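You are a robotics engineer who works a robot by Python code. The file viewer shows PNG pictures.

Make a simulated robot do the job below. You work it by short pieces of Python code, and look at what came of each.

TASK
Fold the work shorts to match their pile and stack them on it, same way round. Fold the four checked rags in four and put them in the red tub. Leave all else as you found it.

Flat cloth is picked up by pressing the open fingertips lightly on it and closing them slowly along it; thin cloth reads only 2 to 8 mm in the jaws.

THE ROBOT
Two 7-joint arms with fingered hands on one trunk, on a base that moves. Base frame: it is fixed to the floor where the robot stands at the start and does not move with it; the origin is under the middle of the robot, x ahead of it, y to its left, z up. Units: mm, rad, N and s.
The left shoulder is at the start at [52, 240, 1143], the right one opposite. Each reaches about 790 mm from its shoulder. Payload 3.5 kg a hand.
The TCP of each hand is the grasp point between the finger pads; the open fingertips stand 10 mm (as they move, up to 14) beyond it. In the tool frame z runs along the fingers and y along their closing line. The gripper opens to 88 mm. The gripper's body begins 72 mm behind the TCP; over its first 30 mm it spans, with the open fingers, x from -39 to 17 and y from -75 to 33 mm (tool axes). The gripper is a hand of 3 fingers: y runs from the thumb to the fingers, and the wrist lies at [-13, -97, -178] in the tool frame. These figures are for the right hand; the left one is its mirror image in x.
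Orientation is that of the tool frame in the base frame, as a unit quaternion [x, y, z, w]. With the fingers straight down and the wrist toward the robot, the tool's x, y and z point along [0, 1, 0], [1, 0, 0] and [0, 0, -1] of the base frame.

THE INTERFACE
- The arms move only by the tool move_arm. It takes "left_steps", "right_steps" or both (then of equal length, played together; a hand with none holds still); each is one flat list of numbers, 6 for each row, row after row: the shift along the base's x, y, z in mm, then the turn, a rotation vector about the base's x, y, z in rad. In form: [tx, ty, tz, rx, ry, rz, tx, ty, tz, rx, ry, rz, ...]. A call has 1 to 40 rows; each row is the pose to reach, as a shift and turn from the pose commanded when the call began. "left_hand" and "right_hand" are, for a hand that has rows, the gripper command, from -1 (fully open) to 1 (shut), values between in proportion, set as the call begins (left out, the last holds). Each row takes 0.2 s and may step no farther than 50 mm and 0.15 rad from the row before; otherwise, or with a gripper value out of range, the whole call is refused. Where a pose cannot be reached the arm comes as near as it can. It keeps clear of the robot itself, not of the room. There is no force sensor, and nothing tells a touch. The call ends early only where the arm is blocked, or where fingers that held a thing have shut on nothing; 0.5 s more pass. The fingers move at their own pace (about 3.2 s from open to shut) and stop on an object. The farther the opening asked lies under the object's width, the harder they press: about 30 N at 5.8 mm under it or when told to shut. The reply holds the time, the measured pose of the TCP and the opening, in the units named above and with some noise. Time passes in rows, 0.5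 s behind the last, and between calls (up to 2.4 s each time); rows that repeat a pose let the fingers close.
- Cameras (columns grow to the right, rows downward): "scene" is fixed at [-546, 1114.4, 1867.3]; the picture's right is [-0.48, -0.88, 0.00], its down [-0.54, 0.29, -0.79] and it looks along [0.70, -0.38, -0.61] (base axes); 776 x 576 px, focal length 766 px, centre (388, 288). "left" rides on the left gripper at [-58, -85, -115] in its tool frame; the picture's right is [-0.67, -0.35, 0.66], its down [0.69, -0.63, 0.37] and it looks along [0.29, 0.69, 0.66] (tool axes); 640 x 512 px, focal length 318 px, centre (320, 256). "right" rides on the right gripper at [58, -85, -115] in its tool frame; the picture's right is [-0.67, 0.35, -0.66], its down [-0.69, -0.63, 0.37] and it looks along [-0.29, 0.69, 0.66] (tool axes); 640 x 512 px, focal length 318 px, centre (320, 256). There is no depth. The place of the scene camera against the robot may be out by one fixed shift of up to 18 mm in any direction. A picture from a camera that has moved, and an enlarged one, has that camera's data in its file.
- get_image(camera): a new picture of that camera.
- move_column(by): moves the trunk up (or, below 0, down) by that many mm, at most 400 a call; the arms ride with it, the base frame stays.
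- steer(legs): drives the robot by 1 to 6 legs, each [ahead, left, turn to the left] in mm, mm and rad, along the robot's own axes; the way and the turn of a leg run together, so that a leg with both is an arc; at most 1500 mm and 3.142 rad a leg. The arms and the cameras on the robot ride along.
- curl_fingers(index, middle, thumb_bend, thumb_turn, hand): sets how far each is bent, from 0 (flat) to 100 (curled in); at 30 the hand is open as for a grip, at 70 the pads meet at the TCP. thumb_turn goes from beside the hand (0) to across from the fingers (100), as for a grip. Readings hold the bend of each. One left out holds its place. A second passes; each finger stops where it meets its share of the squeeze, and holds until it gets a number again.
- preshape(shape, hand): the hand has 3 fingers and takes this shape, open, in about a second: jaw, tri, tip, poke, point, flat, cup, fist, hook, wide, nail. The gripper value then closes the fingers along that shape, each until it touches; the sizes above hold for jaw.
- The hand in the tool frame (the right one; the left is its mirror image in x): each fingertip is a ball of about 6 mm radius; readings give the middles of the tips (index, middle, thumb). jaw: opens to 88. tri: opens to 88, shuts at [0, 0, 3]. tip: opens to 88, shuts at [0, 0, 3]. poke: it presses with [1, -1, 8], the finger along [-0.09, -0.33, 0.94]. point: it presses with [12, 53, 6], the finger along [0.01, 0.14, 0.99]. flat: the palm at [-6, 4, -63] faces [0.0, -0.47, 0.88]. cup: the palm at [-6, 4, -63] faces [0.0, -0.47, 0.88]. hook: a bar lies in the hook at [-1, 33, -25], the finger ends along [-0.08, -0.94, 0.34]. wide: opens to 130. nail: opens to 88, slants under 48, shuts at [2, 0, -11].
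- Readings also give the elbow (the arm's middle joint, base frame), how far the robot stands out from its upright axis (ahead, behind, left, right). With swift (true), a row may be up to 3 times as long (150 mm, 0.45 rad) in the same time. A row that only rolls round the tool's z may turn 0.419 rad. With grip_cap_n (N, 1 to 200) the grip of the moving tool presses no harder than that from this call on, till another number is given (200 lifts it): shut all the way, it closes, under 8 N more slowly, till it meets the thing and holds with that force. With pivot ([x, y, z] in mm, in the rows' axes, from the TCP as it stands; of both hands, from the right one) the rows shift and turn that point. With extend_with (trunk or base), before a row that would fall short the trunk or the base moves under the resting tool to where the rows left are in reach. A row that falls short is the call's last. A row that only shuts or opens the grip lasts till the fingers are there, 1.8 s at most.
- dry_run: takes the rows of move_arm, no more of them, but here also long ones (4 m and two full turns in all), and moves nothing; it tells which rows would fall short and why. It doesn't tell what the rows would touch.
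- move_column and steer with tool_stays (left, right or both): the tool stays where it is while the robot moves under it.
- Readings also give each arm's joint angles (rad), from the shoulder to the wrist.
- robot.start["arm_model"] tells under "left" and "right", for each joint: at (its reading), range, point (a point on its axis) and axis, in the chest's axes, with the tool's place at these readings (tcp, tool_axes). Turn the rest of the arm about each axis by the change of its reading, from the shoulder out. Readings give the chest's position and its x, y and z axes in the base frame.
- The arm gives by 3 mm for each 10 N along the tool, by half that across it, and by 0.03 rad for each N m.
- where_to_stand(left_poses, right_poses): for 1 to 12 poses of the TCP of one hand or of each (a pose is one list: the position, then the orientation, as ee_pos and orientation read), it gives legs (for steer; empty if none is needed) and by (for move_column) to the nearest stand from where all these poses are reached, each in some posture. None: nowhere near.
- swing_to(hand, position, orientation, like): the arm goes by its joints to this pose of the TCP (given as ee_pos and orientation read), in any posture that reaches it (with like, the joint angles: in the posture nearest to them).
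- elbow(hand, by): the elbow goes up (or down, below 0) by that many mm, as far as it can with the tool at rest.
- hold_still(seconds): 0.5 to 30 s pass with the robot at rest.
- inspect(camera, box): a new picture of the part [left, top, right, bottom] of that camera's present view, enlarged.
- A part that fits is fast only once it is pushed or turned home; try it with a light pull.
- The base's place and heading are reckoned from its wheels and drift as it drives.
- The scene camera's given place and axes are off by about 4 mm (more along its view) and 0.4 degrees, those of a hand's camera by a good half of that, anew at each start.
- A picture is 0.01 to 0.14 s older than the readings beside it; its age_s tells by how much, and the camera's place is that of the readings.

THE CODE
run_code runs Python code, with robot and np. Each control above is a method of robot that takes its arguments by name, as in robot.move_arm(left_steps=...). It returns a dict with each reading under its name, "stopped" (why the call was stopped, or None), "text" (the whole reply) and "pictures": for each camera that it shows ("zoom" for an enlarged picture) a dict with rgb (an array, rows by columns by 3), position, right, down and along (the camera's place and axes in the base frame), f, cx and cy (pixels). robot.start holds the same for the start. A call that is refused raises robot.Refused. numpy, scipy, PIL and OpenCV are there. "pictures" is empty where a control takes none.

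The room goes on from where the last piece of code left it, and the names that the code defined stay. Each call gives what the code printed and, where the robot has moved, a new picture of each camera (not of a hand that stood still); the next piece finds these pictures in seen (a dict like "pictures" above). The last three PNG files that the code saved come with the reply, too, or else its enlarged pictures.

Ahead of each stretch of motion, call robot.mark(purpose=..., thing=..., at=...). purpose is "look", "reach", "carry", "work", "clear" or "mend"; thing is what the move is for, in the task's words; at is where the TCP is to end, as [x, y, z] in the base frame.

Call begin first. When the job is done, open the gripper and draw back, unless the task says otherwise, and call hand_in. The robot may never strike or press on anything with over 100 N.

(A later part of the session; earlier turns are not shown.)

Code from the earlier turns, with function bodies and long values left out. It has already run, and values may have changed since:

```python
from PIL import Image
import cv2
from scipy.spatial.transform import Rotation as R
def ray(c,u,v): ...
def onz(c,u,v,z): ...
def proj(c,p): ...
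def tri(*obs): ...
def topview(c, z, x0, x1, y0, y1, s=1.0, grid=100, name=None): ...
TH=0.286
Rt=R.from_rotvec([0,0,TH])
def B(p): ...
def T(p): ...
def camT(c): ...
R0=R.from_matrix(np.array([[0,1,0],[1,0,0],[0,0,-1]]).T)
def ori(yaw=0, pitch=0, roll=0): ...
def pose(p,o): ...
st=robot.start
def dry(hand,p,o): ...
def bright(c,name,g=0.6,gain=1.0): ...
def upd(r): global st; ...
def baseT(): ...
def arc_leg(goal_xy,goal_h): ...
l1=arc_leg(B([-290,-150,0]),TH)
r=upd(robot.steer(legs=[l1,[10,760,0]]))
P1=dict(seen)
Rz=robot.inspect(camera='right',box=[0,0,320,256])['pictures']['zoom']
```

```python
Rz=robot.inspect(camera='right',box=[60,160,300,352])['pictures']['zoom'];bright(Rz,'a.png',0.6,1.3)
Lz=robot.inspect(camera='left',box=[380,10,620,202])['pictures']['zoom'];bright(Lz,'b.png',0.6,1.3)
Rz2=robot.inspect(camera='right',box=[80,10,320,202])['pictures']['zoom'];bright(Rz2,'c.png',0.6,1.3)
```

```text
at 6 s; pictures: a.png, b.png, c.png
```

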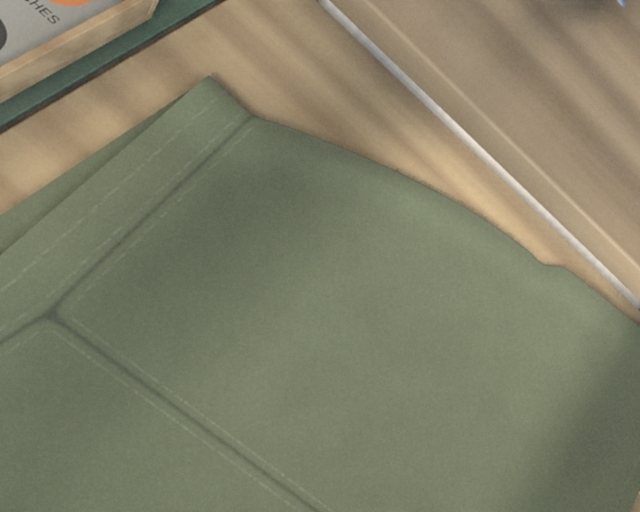

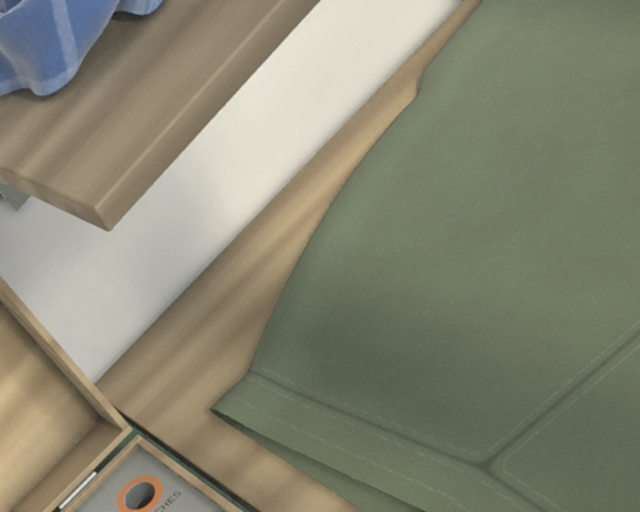

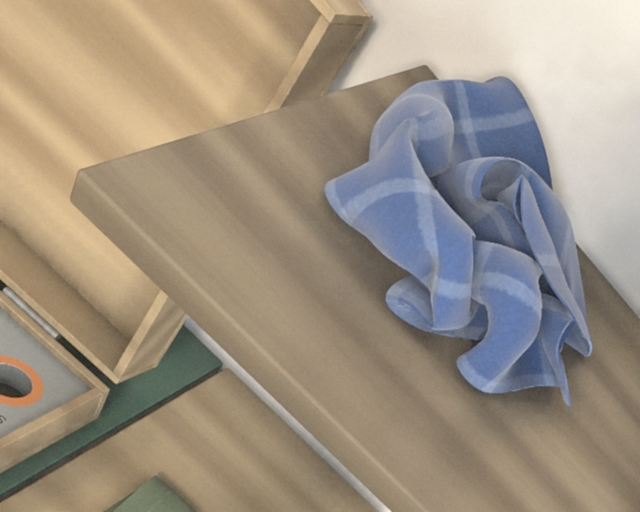

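```python
def triT(*obs): return tri(*[(camT(c),u,v) for c,u,v in obs])
print('waist corner',triT((Rz,211,75),(Lz,211,408)))
print('band/hip',triT((Rz,253,116),(Lz,249,372)))
print('V',triT((Rz,54,313),(Lz,486,465)))
print('jog',triT((Rz,545,264),(Lz,417,96)))
print('shelf top corner',triT((Rz2,78,171),(Lz,95,208)))
print('shelf bottom corner',triT((Rz2,70,200),(Lz,109,231)))
print('table back left',onz(camT(Rz2),223,367,795),onz(camT(Lz),97,383,795))
AM=robot.start['arm_model']
def fk(hand,q,pts=False):
    m=AM[hand];Rm=np.eye(3);t=np.zeros(3);P=[];A=[]
    for i in range(7):
        p=np.array(m['point'][i]);a=np.array(m['axis'][i]);a=a/np.linalg.norm(a)
        P.append(Rm@p+t);A.append(Rm@a)
        Ri=R.from_rotvec(a*(q[i]-m['at'][i])).as_matrix()
        t=Rm@(p-Ri@p)+t;Rm=Rm@Ri
    tcp=Rm@np.array(m['tcp'])+t;Ro=Rm@R.from_matrix(np.array(m['tool_axes']).T).as_matrix()
    return (tcp,Ro,np.array(P),np.array(A)) if pts else (tcp,Ro)
def chest(): return np.array(st['chest position']),np.array(st['chest axes']).T
cp,cR=chest()
for h in('left','right'):
    t_,Ro,P,A=fk(h,st[h+'_joint angles'],True);print(cR@t_+cp,st[h+'_ee_pos'],(P@cR.T+cp).round(),st[h+'_elbow'])
    print((Ro.T@(P-t_).T).T.round()[-3:])
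```

```text
waist corner (array([492.5, 826.1, 821.5]), [2.5, 2.5])
band/hip (array([492.5, 787.5, 819.8]), [1.7, 1.7])
V (array([299.9, 763.6, 817.7]), [2.2, 2.2])
jog (array([590.3, 542.2, 809. ]), [1.9, 1.9])
shelf top corner (array([ 371.4,  854.6, 1126.7]), [1.0, 1.0])
shelf bottom corner (array([ 371.9,  854.8, 1110.8]), [1.2, 1.2])
table back left [635.07278308 877.73284201 795.        ] [635.4041976  856.65896092 795.        ]
[ -62.22376662 1394.18452389 1288.69782154] [-60.0, 1396.8, 1286.1] [[-276. 1048. 1143.]
 [-295. 1112. 1142.]
 [-316. 1196. 1168.]
 [-346. 1391. 1249.]
 [-290. 1405. 1326.]
 [-159. 1379. 1467.]
 [-127. 1388. 1423.]] [-346.0, 1390.0, 1250.0]
[[  76. -215.  -37.]
 [  13.  -97. -178.]
 [  13.  -64. -134.]]
[ 169.5549021  1033.81230022 1301.75839009] [171.5, 1037.2, 1299.4] [[-178.  716. 1143.]
 [-146.  666. 1176.]
 [ -87.  674. 1244.]
 [  46.  720. 1403.]
 [  70.  804. 1442.]
 [  81.  994. 1480.]
 [ 113. 1004. 1436.]] [46.0, 719.0, 1403.0]
[[-192. -161. -140.]
 [ -13.  -97. -178.]
 [ -13.  -64. -134.]]
at 6 s; pictures: none, as the robot has not moved
```

```python
LIM=np.array(AM['left']['range'])
def rot(a,t):
    K=np.array([[0,-a[2],a[1]],[a[2],0,-a[0]],[-a[1],a[0],0]]);return np.eye(3)+np.sin(t)*K+(1-np.cos(t))*K@K
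MM={h:(np.array(AM[h]['point']),np.array(AM[h]['axis'])/np.linalg.norm(AM[h]['axis'],axis=1)[:,None],np.array(AM[h]['at']),np.array(AM[h]['tcp']),R.from_matrix(np.array(AM[h]['tool_axes']).T).as_matrix()) for h in AM}
def fk(hand,q,pts=False):
    PP,AA,at,tc,Ro0=MM[hand];Rm=np.eye(3);t=np.zeros(3);P=[];A=[]
    for i in range(7):
        p=PP[i];a=AA[i];P.append(Rm@p+t);A.append(Rm@a)
        Ri=rot(a,q[i]-at[i]);t=Rm@(p-Ri@p)+t;Rm=Rm@Ri
    return (Rm@tc+t,Rm@Ro0,np.array(P),np.array(A)) if pts else (Rm@tc+t,Rm@Ro0)
def rv(M):
    c=np.clip((np.trace(M)-1)/2,-1,1);a=np.arccos(c);w=np.array([M[2,1]-M[1,2],M[0,2]-M[2,0],M[1,0]-M[0,1]])/2
    if a>3.0:return R.from_matrix(M).as_rotvec()
    return w if a<1e-6 else w*a/np.sin(a)
def ik(hand,p,Ro,q0,it=60,cen=0.0):
    q=np.array(q0,float);mid=LIM.mean(1);half=(LIM[:,1]-LIM[:,0])/2
    for k in range(it):
        t,Rr,P,A=fk(hand,q,True)
        e=np.r_[(p-t)/300,rv(Ro@Rr.T)]
        if np.linalg.norm(e)<5e-4 and (cen==0 or k>3):break
        J=np.r_[np.cross(A,t-P).T/300,A.T]
        Ji=J.T@np.linalg.inv(J@J.T+1e-3*np.eye(6));dq=Ji@e
        if cen and k<it-8: dq+=(np.eye(7)-np.linalg.pinv(J)@J)@(-cen*((q-mid)/half)**5)
        n=np.abs(dq).max();dq*=min(1,0.4/max(n,1e-9))
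        q=np.clip(q+dq,LIM[:,0],LIM[:,1])
    t,Rr=fk(hand,q);return q,np.linalg.norm(p-t),np.linalg.norm(rv(Ro@Rr.T))
def chestT():
    cp,cR=chest();return T(cp),Rt.inv().as_matrix()@cR
def ikT(hand,p,o,q0,ch=None,**k):
    cp,cR=ch or chestT();return ik(hand,cR.T@(np.array(p,float)-cp),cR.T@o.as_matrix(),q0,**k)
def ptsT(hand,q,ch=None):
    cp,cR=ch or chestT();return fk(hand,q,True)[2]@cR.T+cp
def margin(q):return float(np.minimum(q-LIM[:,0],LIM[:,1]-q).min())
rng=np.random.default_rng(0)
def sols(hand,p,o,ch=None,n=60):
    out=[]
    for i in range(n):
        q,e,a=ikT(hand,p,o,rng.uniform(LIM[:,0],LIM[:,1]),ch)
        if e<1 and a<0.01 and all(np.abs(q-x).max()>0.35 for x in out):out.append(q)
    return sorted(out,key=lambda q:-margin(q))
np.set_printoptions(suppress=True,precision=2,linewidth=200)
chG=(np.array([-283+130,583,960.]),R.from_rotvec([0,0.45,0]).as_matrix())
for p in ([580,380,812],[300,380,1000],[30,380,830]):
    print(p)
    for q in sols('right',p,ori(0,0.1),chG)[:10]:
        P=ptsT('right',q,chG);print(q,round(margin(q),2),'elbow',P[3].round(),'w',P[5].round())
```

```text
[580, 380, 812]
[ 2.07  0.82 -1.64  0.86  1.71 -0.95  0.89] 0.82 elbow [ 197.  268. 1001.] w [466. 367. 979.]
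[ 1.85  0.78 -1.06  0.86  1.38 -1.2   0.88] 0.82 elbow [199. 264. 951.] w [466. 367. 979.]
[ 1.72  0.66 -0.63  0.85  1.13 -1.37  0.82] 0.81 elbow [200. 280. 915.] w [466. 367. 979.]
[ 1.64  0.39  0.05  0.84  0.63 -1.54  0.6 ] 0.79 elbow [200. 334. 876.] w [466. 367. 979.]
[ 1.68  0.22  0.46  0.85  0.27 -1.54  0.4 ] 0.62 elbow [198. 376. 875.] w [466. 367. 979.]
[1.88 0.02 1.15 0.86 2.03 1.38 2.42] 0.42 elbow [195. 433. 909.] w [466. 367. 979.]
[ 1.91  0.01  1.24  0.86 -0.42 -1.34  0.01] 0.41 elbow [194. 438. 917.] w [466. 367. 979.]
[ 2.29  0.08  2.25  0.85 -1.34 -0.88 -0.33] 0.32 elbow [ 191.  447. 1009.] w [466. 367. 979.]
[ 2.29  0.74 -2.25  0.85  2.18 -0.67  0.75] 0.31 elbow [ 195.  298. 1046.] w [466. 367. 979.]
[ 2.2   0.79 -1.99  0.86 -1.6   0.79 -2.71] 0.29 elbow [ 196.  282. 1029.] w [466. 367. 979.]
[300, 380, 1000]
[ 2.23  1.48 -1.09  2.09 -2.3   1.89 -2.61] 0.39 elbow [  72.  120. 1074.] w [ 186.  367. 1167.]
[ 2.58  1.52 -1.53  2.1   2.01 -1.67  1.66] 0.39 elbow [  47.  123. 1109.] w [ 186.  367. 1167.]
[ 1.77  1.21 -0.44  2.07  2.23 -2.5   2.03] 0.36 elbow [131. 146. 992.] w [ 186.  367. 1167.]
[-0.73  2.33  1.81  1.93 -2.22  1.76 -2.61] 0.24 elbow [  45.  131. 1084.] w [ 186.  367. 1167.]
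[ 1.94  1.37 -0.71  2.08 -2.53  2.16 -2.79] 0.21 elbow [ 102.  128. 1033.] w [ 186.  367. 1167.]
[ 2.1  -0.36  0.93  2.09  0.16 -2.86  0.41] 0.0 elbow [135. 550. 952.] w [ 186.  367. 1167.]
[ 2.1  -0.36  0.93  2.09  0.71  2.86  0.96] 0.0 elbow [135. 550. 952.] w [ 186.  367. 1167.]
[ 0.32  2.57  0.51  1.96  2.2  -1.05  1.29] 0.0 elbow [ -37.  188. 1192.] w [ 186.  367. 1167.]
[ 2.97  1.49 -2.01  2.09  1.99 -1.45  1.57] 0.0 elbow [  21.  133. 1146.] w [ 186.  367. 1167.]
[-1.15  2.42  2.32  1.95  1.99 -2.05  1.73] 0.0 elbow [  75.  136. 1038.] w [ 186.  367. 1167.]
[30, 380, 830]
at 6 s; pictures: none, as the robot has not moved
```

```python
MIR=np.array([1,1,-1,1,-1,-1,-1])
qR,e,a=ikT('right',[200,390,1150],ori(0,0.3),[2.2,1.0,-1.3,1.5,1.8,-1.4,1.3],cen=0.3);print(qR,e,a,ptsT('right',qR)[3])
qL,e,a=ikT('left',[200,790,1150],ori(0,0.3),qR*MIR,cen=0.3);print(qL,e,a,ptsT('left',qL)[3])
cp,cR=chestT()
for h,q1 in(('right',qR),('left',qL)):
    q0=np.array(st[h+'_joint angles'])
    for s in np.linspace(0,1,11):
        t_,Ro,P,A=fk(h,q0+(q1-q0)*s,True);print(h,(cR@t_+cp).round(),(cR@Ro[:,2]).round(2),(cR@P[3]+cp).round(),(cR@P[5]+cp).round())
```

```text
[ 2.03  1.47 -1.43  2.3   1.57 -1.51  1.85] 0.007806990912316567 3.1282584080111055e-05 [ -63.41  115.53 1291.1 ]
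[ 1.74  1.49 -1.1   2.29 -2.5   1.61 -2.32] 0.07820075705462683 0.00036694171923797747 [ -63.49 1062.   1255.17]
right [ 191.  615. 1302.] [-0.  0. -1.] [ -16.  348. 1403.] [  95.  602. 1480.]
right [ 172.  657. 1291.] [-0.16  0.41 -0.9 ] [  -9.  322. 1395.] [ 104.  576. 1464.]
right [ 148.  692. 1306.] [-0.29  0.78 -0.56] [  -5.  295. 1385.] [ 110.  551. 1447.]
right [ 137.  708. 1343.] [-0.24  0.97 -0.08] [  -3.  269. 1374.] [ 114.  526. 1428.]
right [ 150.  699. 1383.] [0.04 0.94 0.35] [  -3.  243. 1362.] [ 114.  501. 1409.]
right [ 184.  666. 1405.] [0.47 0.72 0.51] [  -7.  218. 1350.] [ 111.  477. 1390.]
right [ 225.  617. 1394.] [0.84 0.43 0.34] [ -13.  195. 1338.] [ 106.  455. 1370.]
right [ 256.  559. 1351.] [ 0.98  0.17 -0.06] [ -22.  173. 1325.] [  97.  433. 1350.]
right [ 264.  500. 1287.] [ 0.87  0.02 -0.49] [ -33.  152. 1313.] [  86.  413. 1330.]
right [ 244.  443. 1215.] [ 0.59 -0.02 -0.8 ] [ -47.  133. 1302.] [  71.  394. 1310.]
right [ 200.  390. 1150.] [ 0.3  -0.   -0.96] [ -63.  116. 1291.] [  55.  377. 1291.]
left [  70. 1026. 1289.] [-0. -0. -1.] [-203. 1103. 1249.] [ -27. 1038. 1467.]
left [ 129. 1062. 1303.] [ 0.27  0.24 -0.93] [-198. 1107. 1238.] [ -13. 1034. 1445.]
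left [ 178. 1091. 1346.] [ 0.51  0.55 -0.66] [-189. 1109. 1227.] [   3. 1024. 1423.]
left [ 208. 1086. 1411.] [ 0.65  0.74 -0.15] [-176. 1110. 1218.] [  20. 1009. 1402.]
left [ 213. 1028. 1473.] [0.63 0.63 0.45] [-161. 1109. 1212.] [  37.  989. 1382.]
left [ 199.  922. 1497.] [0.46 0.15 0.87] [-144. 1106. 1209.] [  51.  962. 1364.]
left [ 174.  803. 1457.] [ 0.2  -0.48  0.85] [-125. 1101. 1210.] [  61.  932. 1348.]
left [ 154.  717. 1361.] [-0.01 -0.93  0.37] [-107. 1094. 1215.] [  68.  898. 1333.]
left [ 154.  695. 1248.] [-0.06 -0.95 -0.32] [ -90. 1085. 1224.] [  68.  864. 1319.]
left [ 175.  730. 1169.] [ 0.08 -0.55 -0.83] [ -75. 1074. 1238.] [  64.  832. 1305.]
left [ 200.  790. 1150.] [ 0.3  -0.   -0.96] [ -63. 1062. 1255.] [  55.  803. 1291.]
at 6 s; pictures: none, as the robot has not moved
```

```python
import itertools
tR=fk('right',qR)[0]
best=sorted([(np.linalg.norm(fk('left',qR*np.array(s))[0]-tR*[1,-1,1]),s) for s in itertools.product([1,-1],repeat=7)])[:3];print(best)
MIR=np.array(best[0][1])
qL,e,a=ikT('left',[200,790,1150],ori(0,0.3),qR*MIR,cen=0.3);print(qL,e,a,ptsT('left',qL)[3])
for h,q1 in(('left',qL),):
    q0=np.array(st[h+'_joint angles'])
    for s in np.linspace(0,1,11):
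        t_,Ro,P,A=fk(h,q0+(q1-q0)*s,True);print(h,(cR@t_+cp).round(),(cR@Ro[:,2]).round(2),(cR@P[3]+cp).round(),(cR@P[5]+cp).round())
for q in sols('left',[200,790,1150],ori(0,0.3),n=150)[:14]:
    P=ptsT('left',q);print(q,round(margin(q),2),'elbow',P[3].round())
```

```text
[(np.float64(4.0634953763824955), (1, 1, 1, 1, 1, 1, 1)), (np.float64(62.10795722702538), (1, 1, 1, 1, 1, 1, -1)), (np.float64(109.4060241350603), (-1, -1, 1, 1, 1, 1, 1))]
[ 1.97  1.52 -1.38  2.29  1.57 -1.49  1.78] 0.00510920071416352 1.3049662113740676e-05 [ -76.41 1058.12 1282.06]
left [  70. 1026. 1289.] [-0. -0. -1.] [-203. 1103. 1249.] [ -27. 1038. 1467.]
left [  88. 1024. 1268.] [ 0.01 -0.03 -1.  ] [-197. 1106. 1239.] [ -11. 1032. 1445.]
left [ 109. 1015. 1247.] [ 0.03 -0.05 -1.  ] [-187. 1108. 1229.] [   7. 1022. 1423.]
left [ 131. 1000. 1228.] [ 0.05 -0.06 -1.  ] [-174. 1109. 1222.] [  25. 1005. 1402.]
left [ 152.  978. 1211.] [ 0.07 -0.07 -1.  ] [-158. 1107. 1218.] [  42.  982. 1382.]
left [ 172.  951. 1197.] [ 0.1  -0.07 -0.99] [-141. 1104. 1218.] [  57.  954. 1364.]
left [ 188.  918. 1185.] [ 0.14 -0.06 -0.99] [-123. 1098. 1222.] [  67.  923. 1348.]
left [ 199.  883. 1175.] [ 0.17 -0.05 -0.98] [-107. 1090. 1231.] [  72.  889. 1333.]
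left [ 204.  849. 1166.] [ 0.21 -0.04 -0.98] [ -92. 1081. 1244.] [  71.  856. 1319.]
left [ 205.  817. 1158.] [ 0.26 -0.02 -0.97] [ -82. 1070. 1262.] [  65.  827. 1305.]
left [ 200.  790. 1150.] [ 0.3  -0.   -0.96] [ -76. 1058. 1282.] [  55.  803. 1291.]
[ 1.16  1.02 -0.28  2.26  1.78 -2.38  1.88] 0.25 elbow [   7. 1022. 1112.]
[ 1.32  1.28 -0.57  2.27  1.69 -1.98  1.81] 0.24 elbow [ -27. 1055. 1180.]
[-0.67  2.33  1.2   2.14  1.57 -1.22  1.7 ] 0.24 elbow [-114. 1033. 1319.]
[ 1.62  1.45 -0.95  2.29 -2.54  1.69 -2.38] 0.23 elbow [ -56. 1063. 1239.]
[ 2.6   1.46 -2.14  2.29 -2.31  1.17 -1.98] 0.23 elbow [-107. 1033. 1349.]
[ 1.69  1.47 -1.04  2.29  1.61 -1.64  1.78] 0.23 elbow [ -61. 1062. 1249.]
[ 2.04  1.52 -1.46  2.3  -2.42  1.46 -2.2 ] 0.22 elbow [ -80. 1057. 1289.]
[-1.    2.3   1.55  2.14  1.56 -1.37  1.7 ] 0.16 elbow [-100. 1045. 1290.]
[ 1.33  1.29 -0.57  2.27 -2.75  1.97 -2.63] 0.11 elbow [ -27. 1055. 1182.]
[ 2.89 -0.37  2.51  2.27  1.68  1.18  1.41] 0.03 elbow [-115.  575. 1337.]
[ 2.88 -0.38  2.5   2.27 -0.81 -1.19 -1.08] 0.02 elbow [-114.  574. 1335.]
[ 2.93  1.29 -2.56  2.27  1.39 -0.89  1.84] 0.0 elbow [-130.  993. 1401.]
[ 1.38 -0.38  0.65  2.27  1.16  2.86  1.18] 0.0 elbow [  20.  655. 1047.]
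[ 1.38 -0.38  0.65  2.27  0.61 -2.86  0.63] 0.0 elbow [  20.  655. 1047.]
at 6 s; pictures: none, as the robot has not moved
```

```python
def ppos(h):return T(st[h+'_ee_pos'])
def pori(h):return Rt.inv()*R.from_quat(st[h+'_orientation'])
def show():
    for h in('left','right'):
        e=(pori(h)*R0.inv()).as_euler('ZYX')
        print(h,ppos(h).round(1),'yaw,pitch,roll',(e*[1,-1,1]).round(2),'gap',st[h+'_finger_gap'],'q',np.array(st[h+'_joint angles']),'elbow',T(st[h+'_elbow']).round())
    cp,cR=chestT();print('base',baseT(),'chest',cp.round(),'pitch',round(float(np.arcsin(-cR[2,0])),3),st['trunk travel left (down, up)'],'t',st['clock'])
def swing(h,p,o,like):
    q,e,a=ikT(h,p,o,like)
    return upd(robot.swing_to(hand=h,position=list(B(p)),orientation=list((Rt*o).as_quat()),like=list(map(float,q))))
def mark(purpose,thing,p):robot.mark(purpose=purpose,thing=thing,at=[float(x) for x in B(p)])
ql=[1.69,1.47,-1.04,2.29,1.61,-1.64,1.78]
mark('reach','work shorts',[600,375,815])
swing('right',[220,390,1160],ori(0,0.2),ql)
mark('reach','work shorts',[480,800,815])
swing('left',[220,790,1160],ori(0,0.2),ql)
show()
upd(robot.move_column(by=-180));show()
```

```text
left [ 220.2  789.9 1160.1] yaw,pitch,roll [0.  0.2 0. ] gap 87.6 q [ 1.74  1.41 -1.05  2.13  1.76 -1.68  1.68] elbow [ -45. 1049. 1255.]
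right [ 220.3  389.5 1159.9] yaw,pitch,roll [ 0.   0.2 -0. ] gap 87.9 q [ 1.77  1.36 -1.08  2.13  1.75 -1.72  1.74] elbow [ -32.  121. 1258.]
base (array([-282.7,  582.8]), 0.002) chest [-269.  580. 1148.] pitch 0.144 [-224.0, 230.0] t 13.9
left [217.7 790.  982.7] yaw,pitch,roll [0.  0.2 0. ] gap 87.6 q [ 2.08  1.59 -0.84  2.33  2.1  -1.97  1.89] elbow [  11. 1064. 1046.]
right [218.1 389.  982.6] yaw,pitch,roll [ 0.   0.2 -0. ] gap 87.9 q [ 2.17  1.54 -0.93  2.34  2.1  -1.99  1.96] elbow [  25.  108. 1055.]
base (array([-282.7,  582.7]), 0.002) chest [-184.  580.  943.] pitch 0.438 [-44.0, 410.0] t 16.7
at 17 s; pictures: scene, right, left
```

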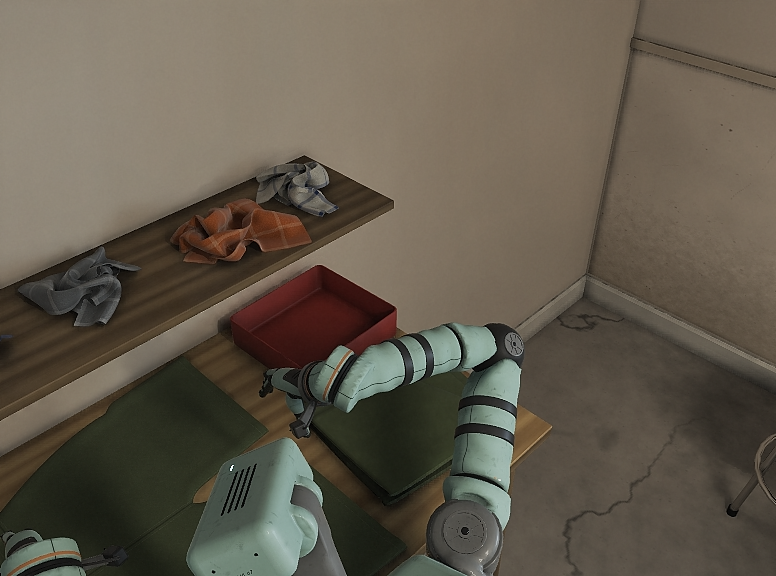

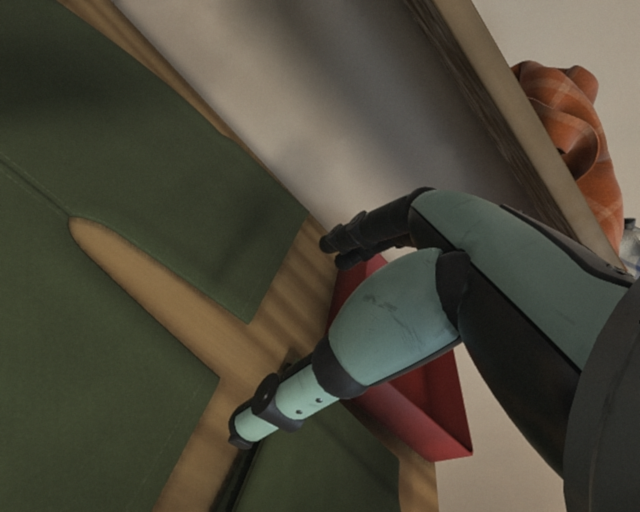

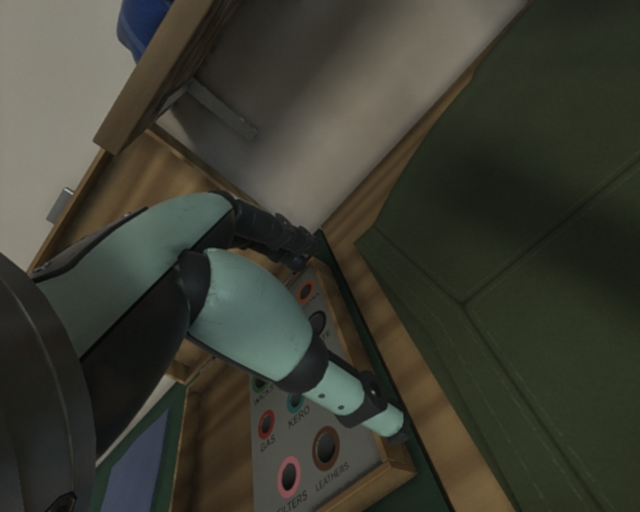

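```python
P2=dict(seen)
Rz3=robot.inspect(camera='right',box=[40,160,340,400])['pictures']['zoom'];bright(Rz3,'a.png',0.6,1.3)
Lz3=robot.inspect(camera='left',box=[300,130,560,338])['pictures']['zoom'];bright(Lz3,'b.png',0.6,1.3)
a=topview(camT(P2['right']),812,0,700,150,900,0.8,grid=50)
b=topview(camT(P2['left']),812,0,700,300,1000,0.8,grid=50)
def side(*ims,name='c.png'):
    W=sum(i.width for i in ims);H=max(i.height for i in ims);I=Image.new('RGB',(W,H));x=0
    for i in ims:I.paste(i,(x,0));x+=i.width
    I.save(name)
side(b,a)
```

```text
at 17 s; pictures: a.png, b.png, c.png
```

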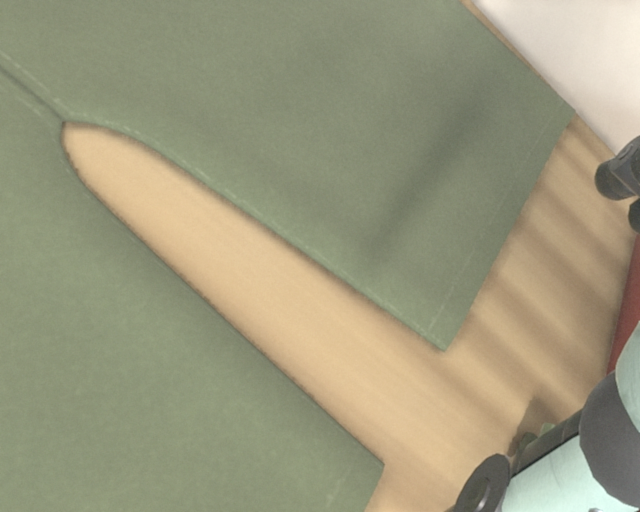

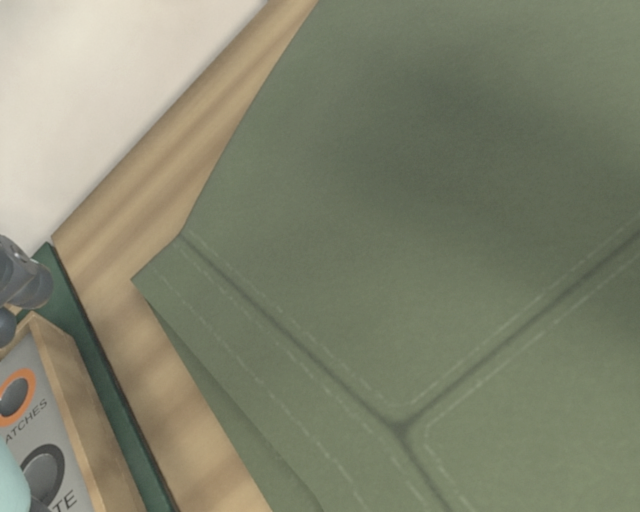

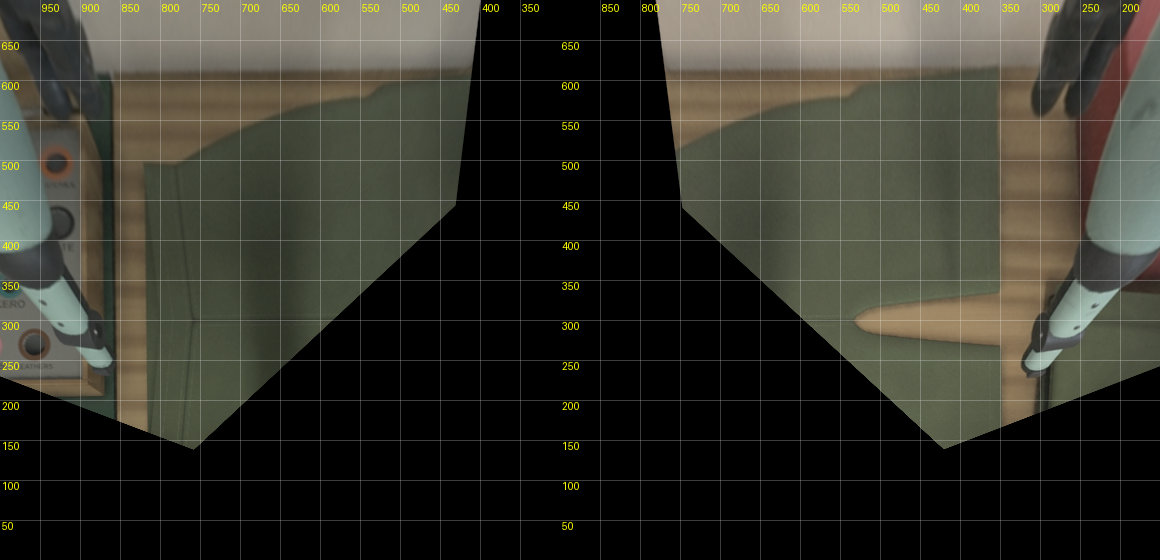

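```python
print('waist corner',triT((Rz,211,75),(Lz,211,408),(Lz3,132,279)))
print('band/hip',triT((Rz,253,116),(Lz,249,372),(Lz3,181,235)))
print('V',triT((Rz,54,313),(Lz,486,465),(Lz3,400,429)))
print('jog',triT((Rz,545,264),(Lz,417,96),(P2['right'],226,136),(P2['left'],472,80)))
print('crotch',triT((P1['right'],191,360),(Rz3,65,122)))
for z in (805,812):
  print(z,'hem far',onz(camT(Rz3),575,113,z),'inner far',onz(camT(Rz3),445,350,z),'inner near',onz(camT(Rz3),384,464,z),'table BL',onz(camT(Lz3),52,238,z))
print('table BL',triT((Rz2,223,367),(Lz3,52,238)))
for u in (590,600,610):
  for pitch in (0,0.1,0.2,0.3):
    q,e,a=ikT('right',[u,375,815],ori(0,pitch),st['right_joint angles'],cen=0.2);print(u,pitch,round(e,1),round(a,3),q)
```

```text
waist corner (array([499.7, 824.6, 810.8]), [5.5, 1.8, 3.8])
band/hip (array([499.9, 785.2, 808.5]), [5.2, 1.4, 4.1])
V (array([302.2, 761.4, 810.5]), [4.6, 1.1, 3.6])
jog (array([595.5, 537.4, 803.4]), [4.2, 1.5, 3.2, 3.7])
crotch (array([309.8, 537.3, 798.4]), [0.5, 0.5])
805 hem far [628.78 348.67 805.  ] inner far [341.9 348.2 805. ] inner near [272.53 347.46 805.  ] table BL [617.26 861.03 805.  ]
812 hem far [615.49 351.22 812.  ] inner far [335.97 350.77 812.  ] inner near [268.39 350.05 812.  ] table BL [604.31 857.7  812.  ]
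table BL (array([633.3, 871. , 797. ]), [5.9, 5.9])
590 0 27.5 0.034 [ 2.03  0.45 -0.86  0.1   1.36 -1.19  0.42]
590 0.1 13.7 0.012 [ 1.92  0.59 -0.93  0.44  1.34 -1.15  0.61]
590 0.2 0.1 0.0 [ 1.89  0.62 -0.94  0.51  1.27 -1.04  0.64]
590 0.3 0.0 0.0 [ 1.82  0.71 -0.96  0.75  1.14 -0.99  0.81]
600 0 37.5 0.045 [ 2.03  0.45 -0.88  0.1   1.38 -1.18  0.42]
600 0.1 21.7 0.015 [ 2.01  0.47 -1.    0.14  1.46 -1.05  0.41]
600 0.2 2.1 0.004 [ 1.97  0.48 -0.82  0.19  1.23 -0.95  0.41]
600 0.3 0.1 0.0 [ 1.85  0.65 -0.96  0.61  1.16 -0.94  0.71]
610 0 47.5 0.055 [ 2.02  0.44 -0.91  0.09  1.38 -1.17  0.42]
610 0.1 32.9 0.021 [ 2.    0.46 -1.04  0.13  1.49 -1.04  0.41]
610 0.2 17.7 0.013 [ 2.01  0.42 -1.04  0.03  1.48 -0.89  0.31]
610 0.3 0.1 0.0 [ 1.91  0.56 -0.94  0.39  1.2  -0.86  0.55]
at 17 s; pictures: none, as the robot has not moved
```

```python
from scipy.interpolate import PchipInterpolator,CubicSpline
from scipy.spatial.transform import Slerp
cmd={}
def sync(hs=('left','right')):
    for h in hs:cmd[h]=(ppos(h),pori(h))
def path(wps,speed=40,rs=0.12,n=None,ease=True):
    # wps: {hand:[(p,o),...]} equal lengths; returns {hand:[(p,o)...]} rows
    hs=list(wps);W={h:[cmd[h]]+[(np.array(p,float),o) for p,o in wps[h]] for h in hs};K=len(W[hs[0]])
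    seg=np.array([max(max(np.linalg.norm(W[h][i+1][0]-W[h][i][0])/speed,(W[h][i+1][1]*W[h][i][1].inv()).magnitude()/rs) for h in hs) for i in range(K-1)])+1e-3
    s=np.r_[0,np.cumsum(seg)];N=n or max(1,int(np.ceil(s[-1]+(1 if ease and s[-1]>2 else 0))))
    while True:
        w=np.ones(N)
        if ease and N>3:w[0]=w[-1]=0.5
        t=np.minimum(np.cumsum(w)/w.sum()*s[-1],s[-1]);out={};ok=True
        for h in hs:
            P=PchipInterpolator(s,np.array([p for p,o in W[h]]))(t);Q=Slerp(s,R.concatenate([o for p,o in W[h]]))(t)
            out[h]=[(P[i],Q[i]) for i in range(N)];pr=[cmd[h]]+out[h]
            ok&=all(np.linalg.norm(pr[i+1][0]-pr[i][0])<49 and (pr[i+1][1]*pr[i][1].inv()).magnitude()<0.147 for i in range(N))
        if ok:return out
        N+=1
def flat(h,rows):
    p0,o0=cmd[h];return [float(x) for p,o in rows for x in np.r_[Rt.apply(p-p0),Rt.apply((o*o0.inv()).as_rotvec())]]
def gv(gap):return float(np.clip(1-2*gap/88,-1,1))
def play(rows,grip={},dry=False,**kw):
    global cmd
    N=len(next(iter(rows.values())))
    if dry:
        r=robot.dry_run(**{h+'_steps':flat(h,rows[h][:40]) for h in rows});print('DRY',r['text'].split('fingertips')[0][:600]);return r
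    for i in range(0,N,40):
        a={h+'_steps':flat(h,rows[h][i:i+40]) for h in rows}
        if i==0:a.update({h+'_hand':g for h,g in grip.items()})
        r=upd(robot.move_arm(**a,**kw))
        for h in rows:cmd[h]=rows[h][i:i+40][-1]
        if r.get('stopped') or 'short' in r['text']:
            print([l for l in r['text'].split('\n') if 'short' in l or 'stop' in l]);sync(list(rows));return r
    for h in rows:
        e=ppos(h)-cmd[h][0]
        if np.linalg.norm(e)>3:print('dev',h,e.round(1))
    return r
def go(left=None,right=None,grip={},dry=False,speed=40,rs=0.12,n=None,ease=True,**kw):
    w={h:v for h,v in(('left',left),('right',right)) if v};return play(path(w,speed,rs,n,ease),grip,dry,**kw)
def tips(h):return ppos(h)+pori(h).apply(np.array(st[h+'_fingertips']))
print('shelf back',onz(camT(Rz2),425,66,1127),onz(camT(Rz2),600,272,1127))
mark('reach','work shorts',[590,374,815])
upd(robot.steer(legs=[[40,0,0]]));sync();show()
go(left=[([400,800,880],ori(0,0.15)),([484,800,845],ori(0,0))],right=[([430,380,875],ori(0,0.25)),([575,374,845],ori(0,0.04))],dry=True)
```

```text
shelf back [ 626.43  858.29 1127.  ] [ 629.24  709.03 1127.  ]
left [258.1 790.1 981.2] yaw,pitch,roll [0.  0.2 0. ] gap 87.6 q [ 2.08  1.59 -0.84  2.33  2.09 -1.96  1.89] elbow [  49. 1064. 1046.]
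right [258.4 389.2 981.2] yaw,pitch,roll [ 0.   0.2 -0. ] gap 87.9 q [ 2.17  1.54 -0.93  2.34  2.09 -1.99  1.96] elbow [  64.  108. 1055.]
base (array([-246.1,  577.9]), 0.002) chest [-144.  580.  943.] pitch 0.439 [-47.0, 408.0] t 18.2
DRY every row is in reach
left
at 18 s; pictures: scene, right, left
```

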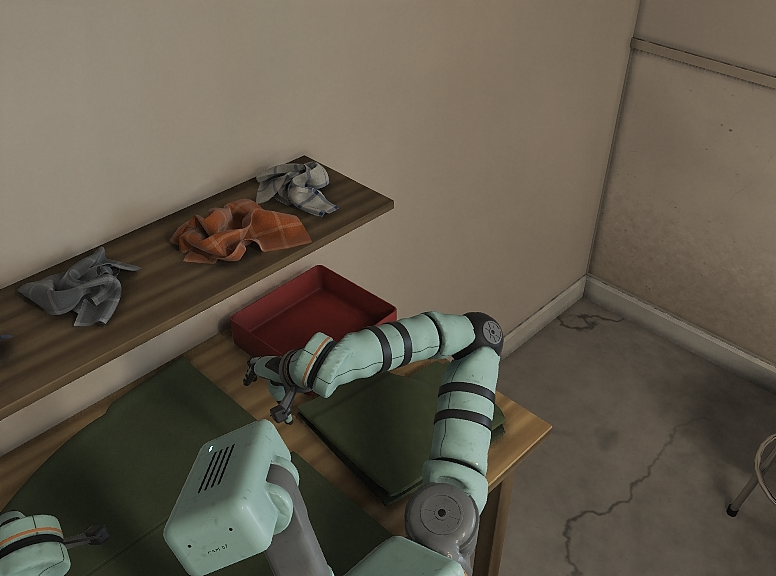

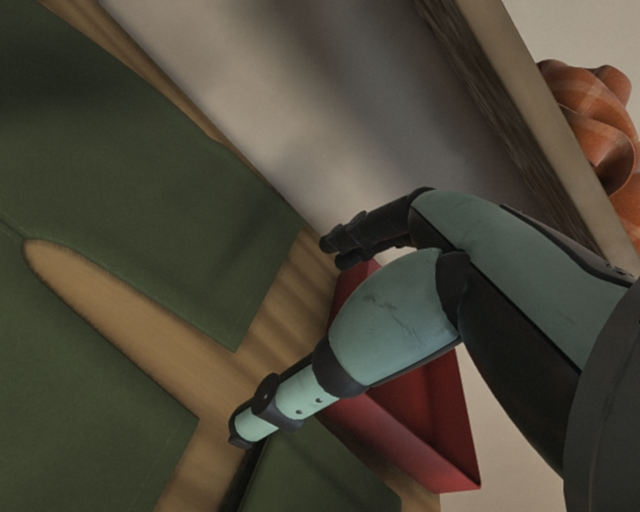

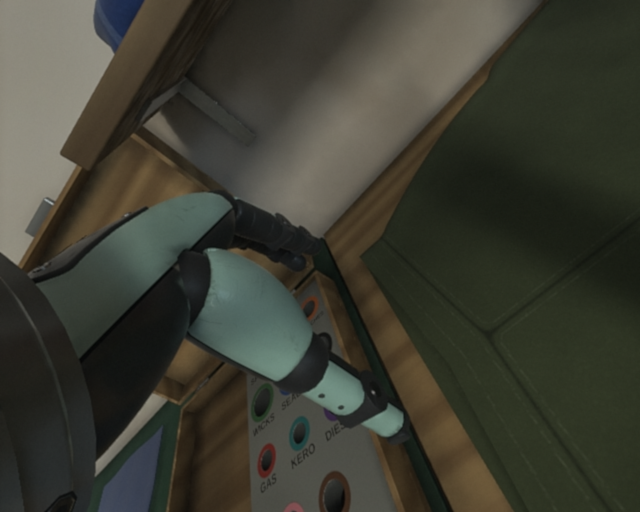

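```python
go(left=[([400,800,885],ori(0,0.15)),([484,800,845],ori(0,0))],right=[([420,380,885],ori(0,0.25)),([566,374,845],ori(0,0.03))],grip={'left':gv(46),'right':gv(46)})
show();print(st['left_fingertips'],st['right_fingertips'],st['right_bend'])
```

```text
left [484.4 800.1 844.2] yaw,pitch,roll [-0.  0.  0.] gap 45.0 q [ 1.77  1.09 -0.94  1.47  1.6  -1.62  1.25] elbow [163. 985. 954.]
right [566.9 374.8 844.7] yaw,pitch,roll [0.   0.03 0.  ] gap 45.0 q [ 1.89  0.84 -0.97  0.95  1.5  -1.45  0.95] elbow [202. 249. 958.]
base (array([-246.2,  577.9]), 0.002) chest [-142.  580.  943.] pitch 0.442 [-47.0, 408.0] t 21.2
[[-5.1, 29.0, 3.5], [9.5, 29.4, 2.9], [-0.3, -28.9, 1.5]] [[5.0, 28.8, 2.9], [-8.8, 29.1, 2.3], [-0.4, -30.0, 1.8]] [49.0, 49.0, 50.0, 100.0]
at 21 s; pictures: scene, right, left
```

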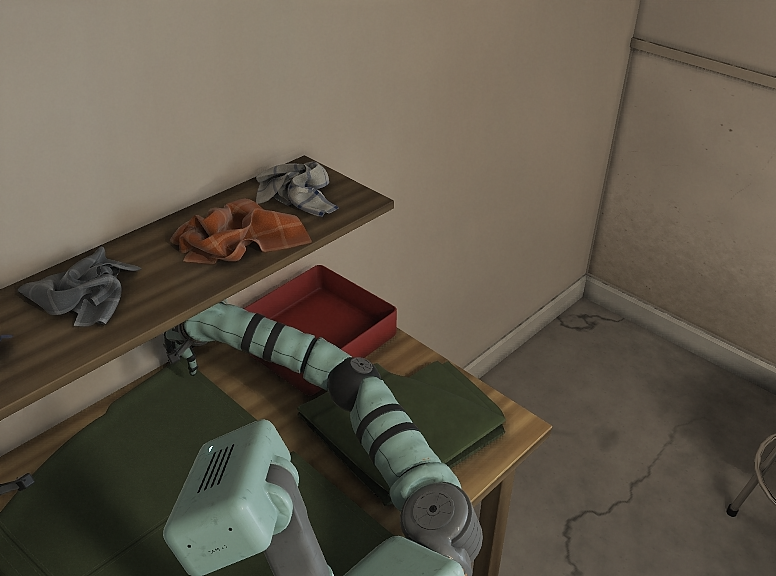

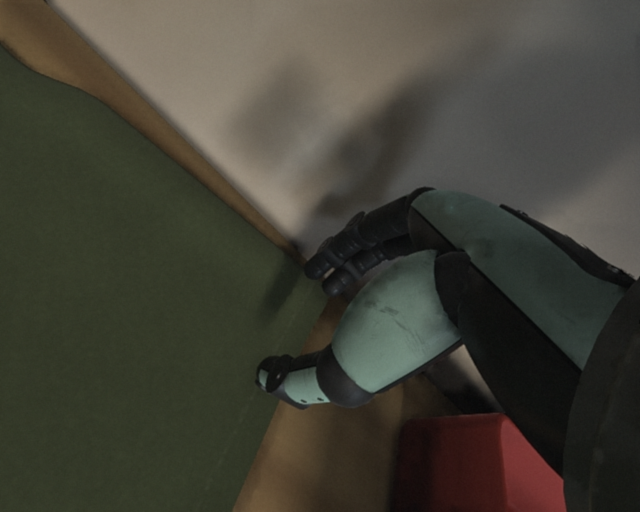

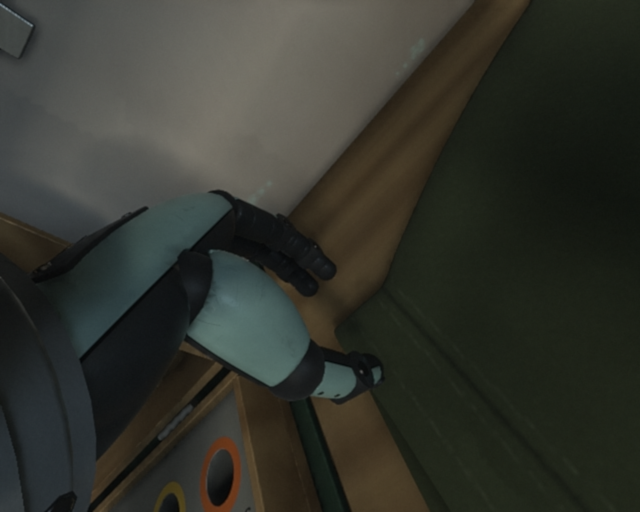

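```python
P3=dict(seen)
Lz4=robot.inspect(camera='left',box=[280,230,480,390])['pictures']['zoom'];bright(Lz4,'a.png',0.55,1.4)
Rz4=robot.inspect(camera='right',box=[200,200,400,360])['pictures']['zoom'];bright(Rz4,'b.png',0.55,1.4)
def match_z(c1,c2,box,zs):
    out=[]
    for z in zs:
        a=np.array(topview(camT(c1),z,*box,1.5,grid=0).convert('L'),float);b=np.array(topview(camT(c2),z,*box,1.5,grid=0).convert('L'),float)
        a=cv2.GaussianBlur(a,(0,0),2.5)-cv2.GaussianBlur(a,(0,0),12);b=cv2.GaussianBlur(b,(0,0),2.5)-cv2.GaussianBlur(b,(0,0),12)
        out.append((z,round(float(np.corrcoef(a.ravel(),b.ravel())[0,1]),3)))
    return out
print(match_z(P3['left'],P2['left'],(520,660,480,760),range(794,816,2)))
print(match_z(P3['right'],P2['right'],(520,660,420,580),range(794,816,2)))
side(topview(camT(P3['left']),805,400,680,650,900,2,grid=50),topview(camT(P3['right']),805,400,680,280,560,2,grid=50))
```

```text
[(794, 0.363), (796, 0.356), (798, 0.34), (800, 0.312), (802, 0.272), (804, 0.22), (806, 0.161), (808, 0.098), (810, 0.042), (812, -0.003), (814, -0.037)]
[(794, 0.43), (796, 0.415), (798, 0.366), (800, 0.281), (802, 0.169), (804, 0.067), (806, 0.009), (808, -0.02), (810, -0.03), (812, -0.034), (814, -0.04)]
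at 21 s; pictures: a.png, b.png, c.png
```

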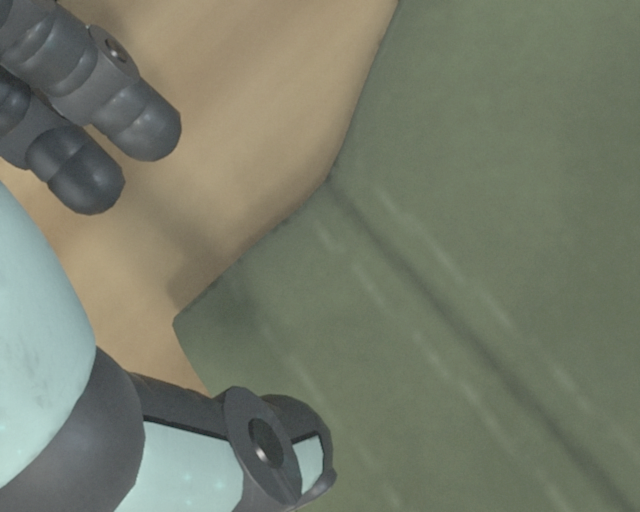

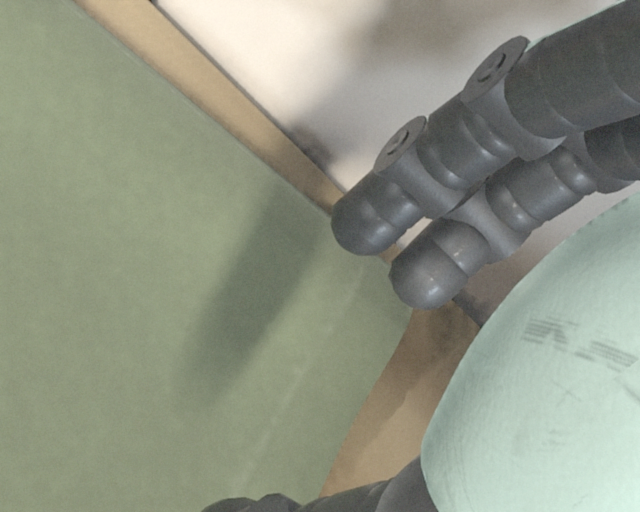

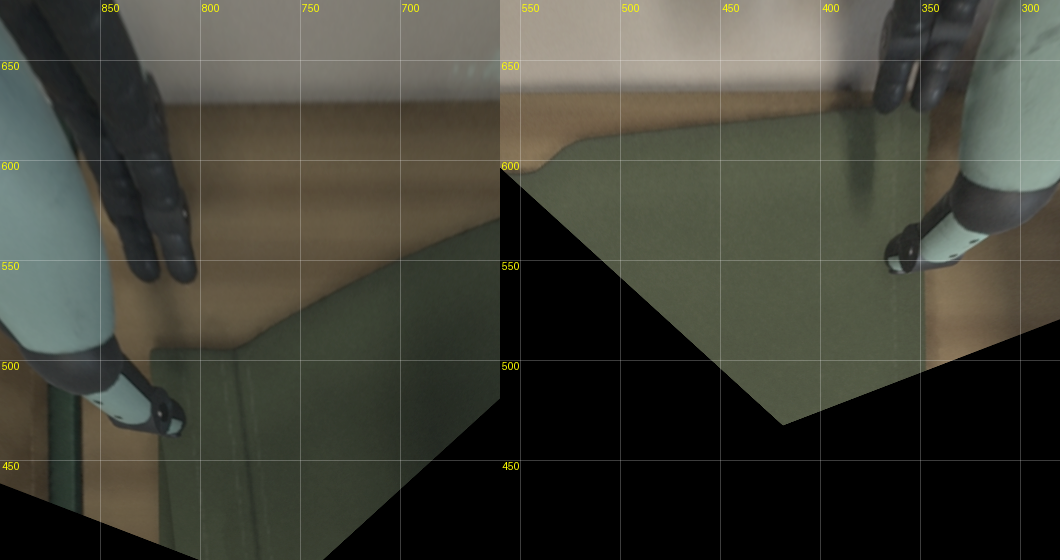

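```python
go(left=[([486,802,816],ori(0,0))],right=[([589,369,816],ori(0,0))],speed=15)
def rep():
    for h in('left','right'):print(h,'cmd z',cmd[h][0][2].round(1),'dev',(ppos(h)-cmd[h][0]).round(1),'gap',st[h+'_finger_gap'],st[h+'_bend'],'tips z',tips(h)[:,2].round(1),'rot',(pori(h)*cmd[h][1].inv()).as_rotvec().round(3)*1000)
rep()
go(left=[([486,802,811],ori(0,0))],right=[([589,369,811],ori(0,0))]);rep()
```

```text
left cmd z 816.0 dev [ 0.6  0.1 -0.4] gap 45.0 [49.0, 49.0, 50.0, 100.0] tips z [812.1 812.7 814.1] rot [ 3. -0. -2.]
right cmd z 816.0 dev [1.1 0.6 0.3] gap 45.0 [49.0, 49.0, 50.0, 100.0] tips z [813.4 814.1 814.4] rot [-6. -2.  2.]
left cmd z 811.0 dev [0.2 0.4 0.6] gap 45.0 [49.0, 49.0, 50.0, 100.0] tips z [808.1 808.7 810.1] rot [ 2.  1. -2.]
right cmd z 811.0 dev [0.4 0.4 0.6] gap 45.0 [49.0, 49.0, 50.0, 100.0] tips z [808.3 809.2 809.9] rot [0. 3. 2.]
at 24 s; pictures: scene, right, left
```

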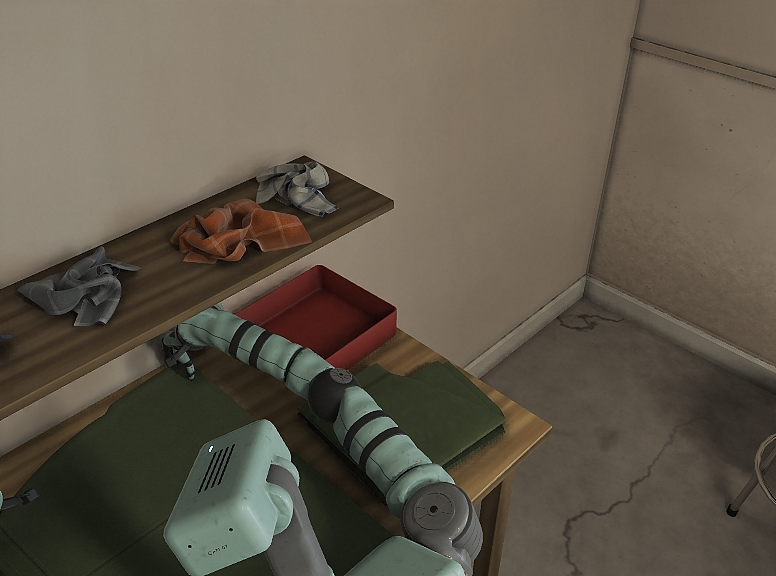

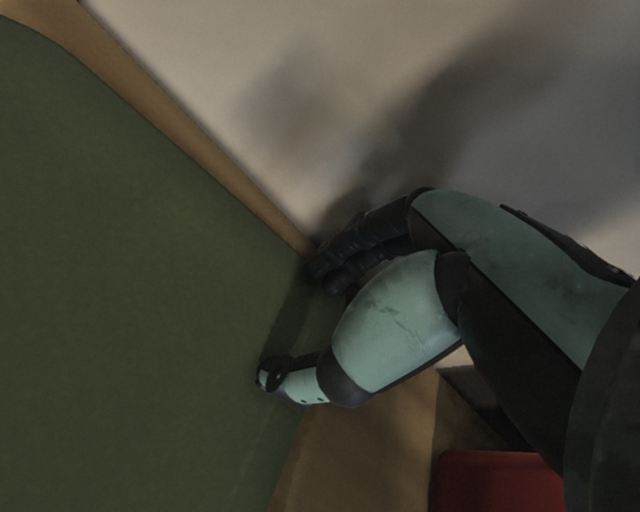

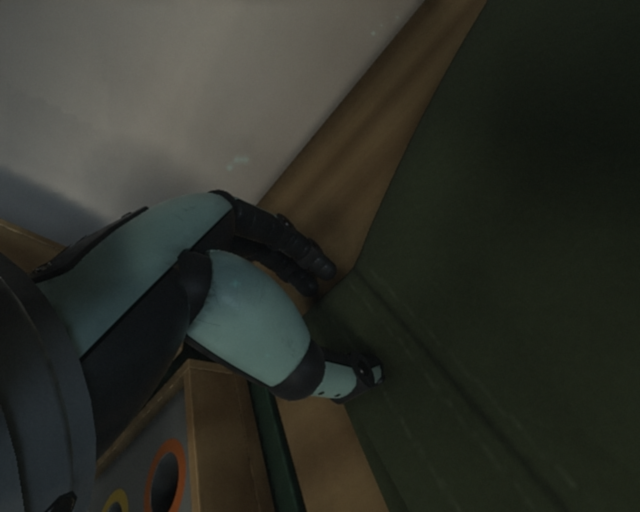

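```python
go(left=[([486,802,807],ori(0,0))],right=[([589,369,807],ori(0,0))]);rep()
Lz4=robot.inspect(camera='left',box=[260,230,460,390])['pictures']['zoom'];bright(Lz4,'a.png',0.5,1.5)
Rz4=robot.inspect(camera='right',box=[200,230,400,390])['pictures']['zoom'];bright(Rz4,'b.png',0.55,1.4)
```

```text
dev left [-0.7 -0.1  4.2]
dev right [-0.9  0.7  4.2]
left cmd z 807.0 dev [-0.7 -0.1  4.2] gap 45.3 [49.0, 49.0, 50.0, 100.0] tips z [807.6 808.2 809.8] rot [ 2.  4. -2.]
right cmd z 807.0 dev [-0.9  0.7  4.2] gap 45.6 [49.0, 49.0, 51.0, 100.0] tips z [807.9 808.8 808.3] rot [0. 3. 3.]
at 24 s; pictures: scene, a.png, b.png
```

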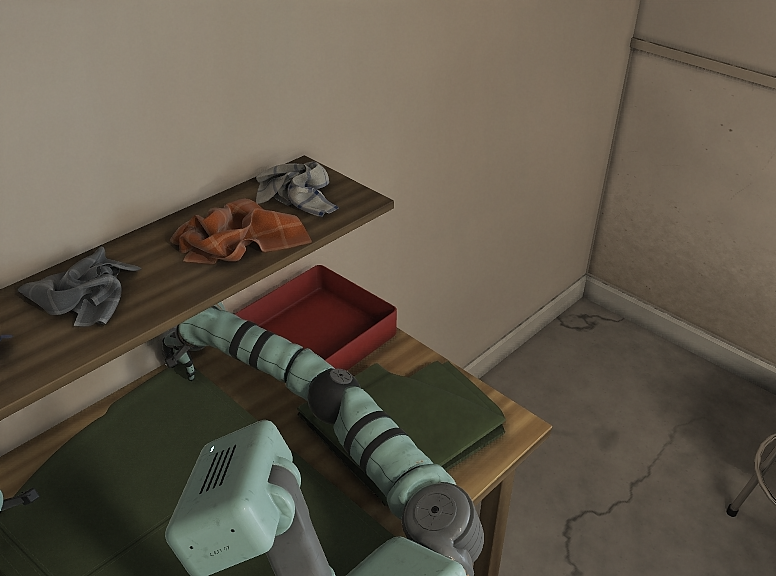

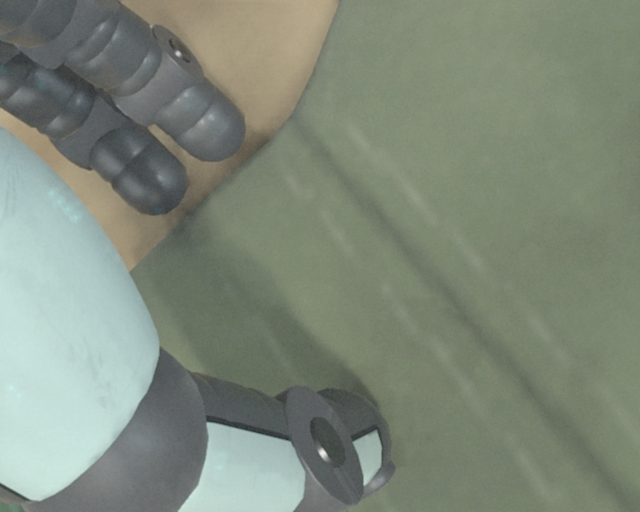

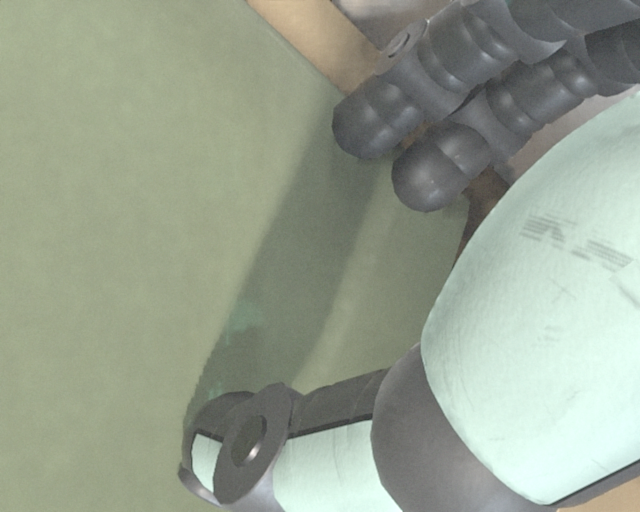

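```python
ZT=801.5;ZP=809.5
go(left=[([486,802,ZP],ori(0,0))],right=[([589,369,ZP],ori(0,0))],grip={'left':1,'right':1},n=10,ease=False);rep()
Lz4=robot.inspect(camera='left',box=[260,230,460,390])['pictures']['zoom'];bright(Lz4,'a.png',0.5,1.5)
Rz4=robot.inspect(camera='right',box=[180,230,380,390])['pictures']['zoom'];bright(Rz4,'b.png',0.55,1.4)
```

```text
left cmd z 809.5 dev [-0.1 -0.3  1.7] gap 0.0 [72.0, 73.0, 60.0, 100.0] tips z [809.4 809.3 809.7] rot [ 2.  1. -2.]
right cmd z 809.5 dev [-0.2  1.4  1.8] gap 0.0 [72.0, 73.0, 63.0, 100.0] tips z [810.1 809.3 808.3] rot [1. 6. 3.]
at 29 s; pictures: scene, right, left, a.png, b.png
```

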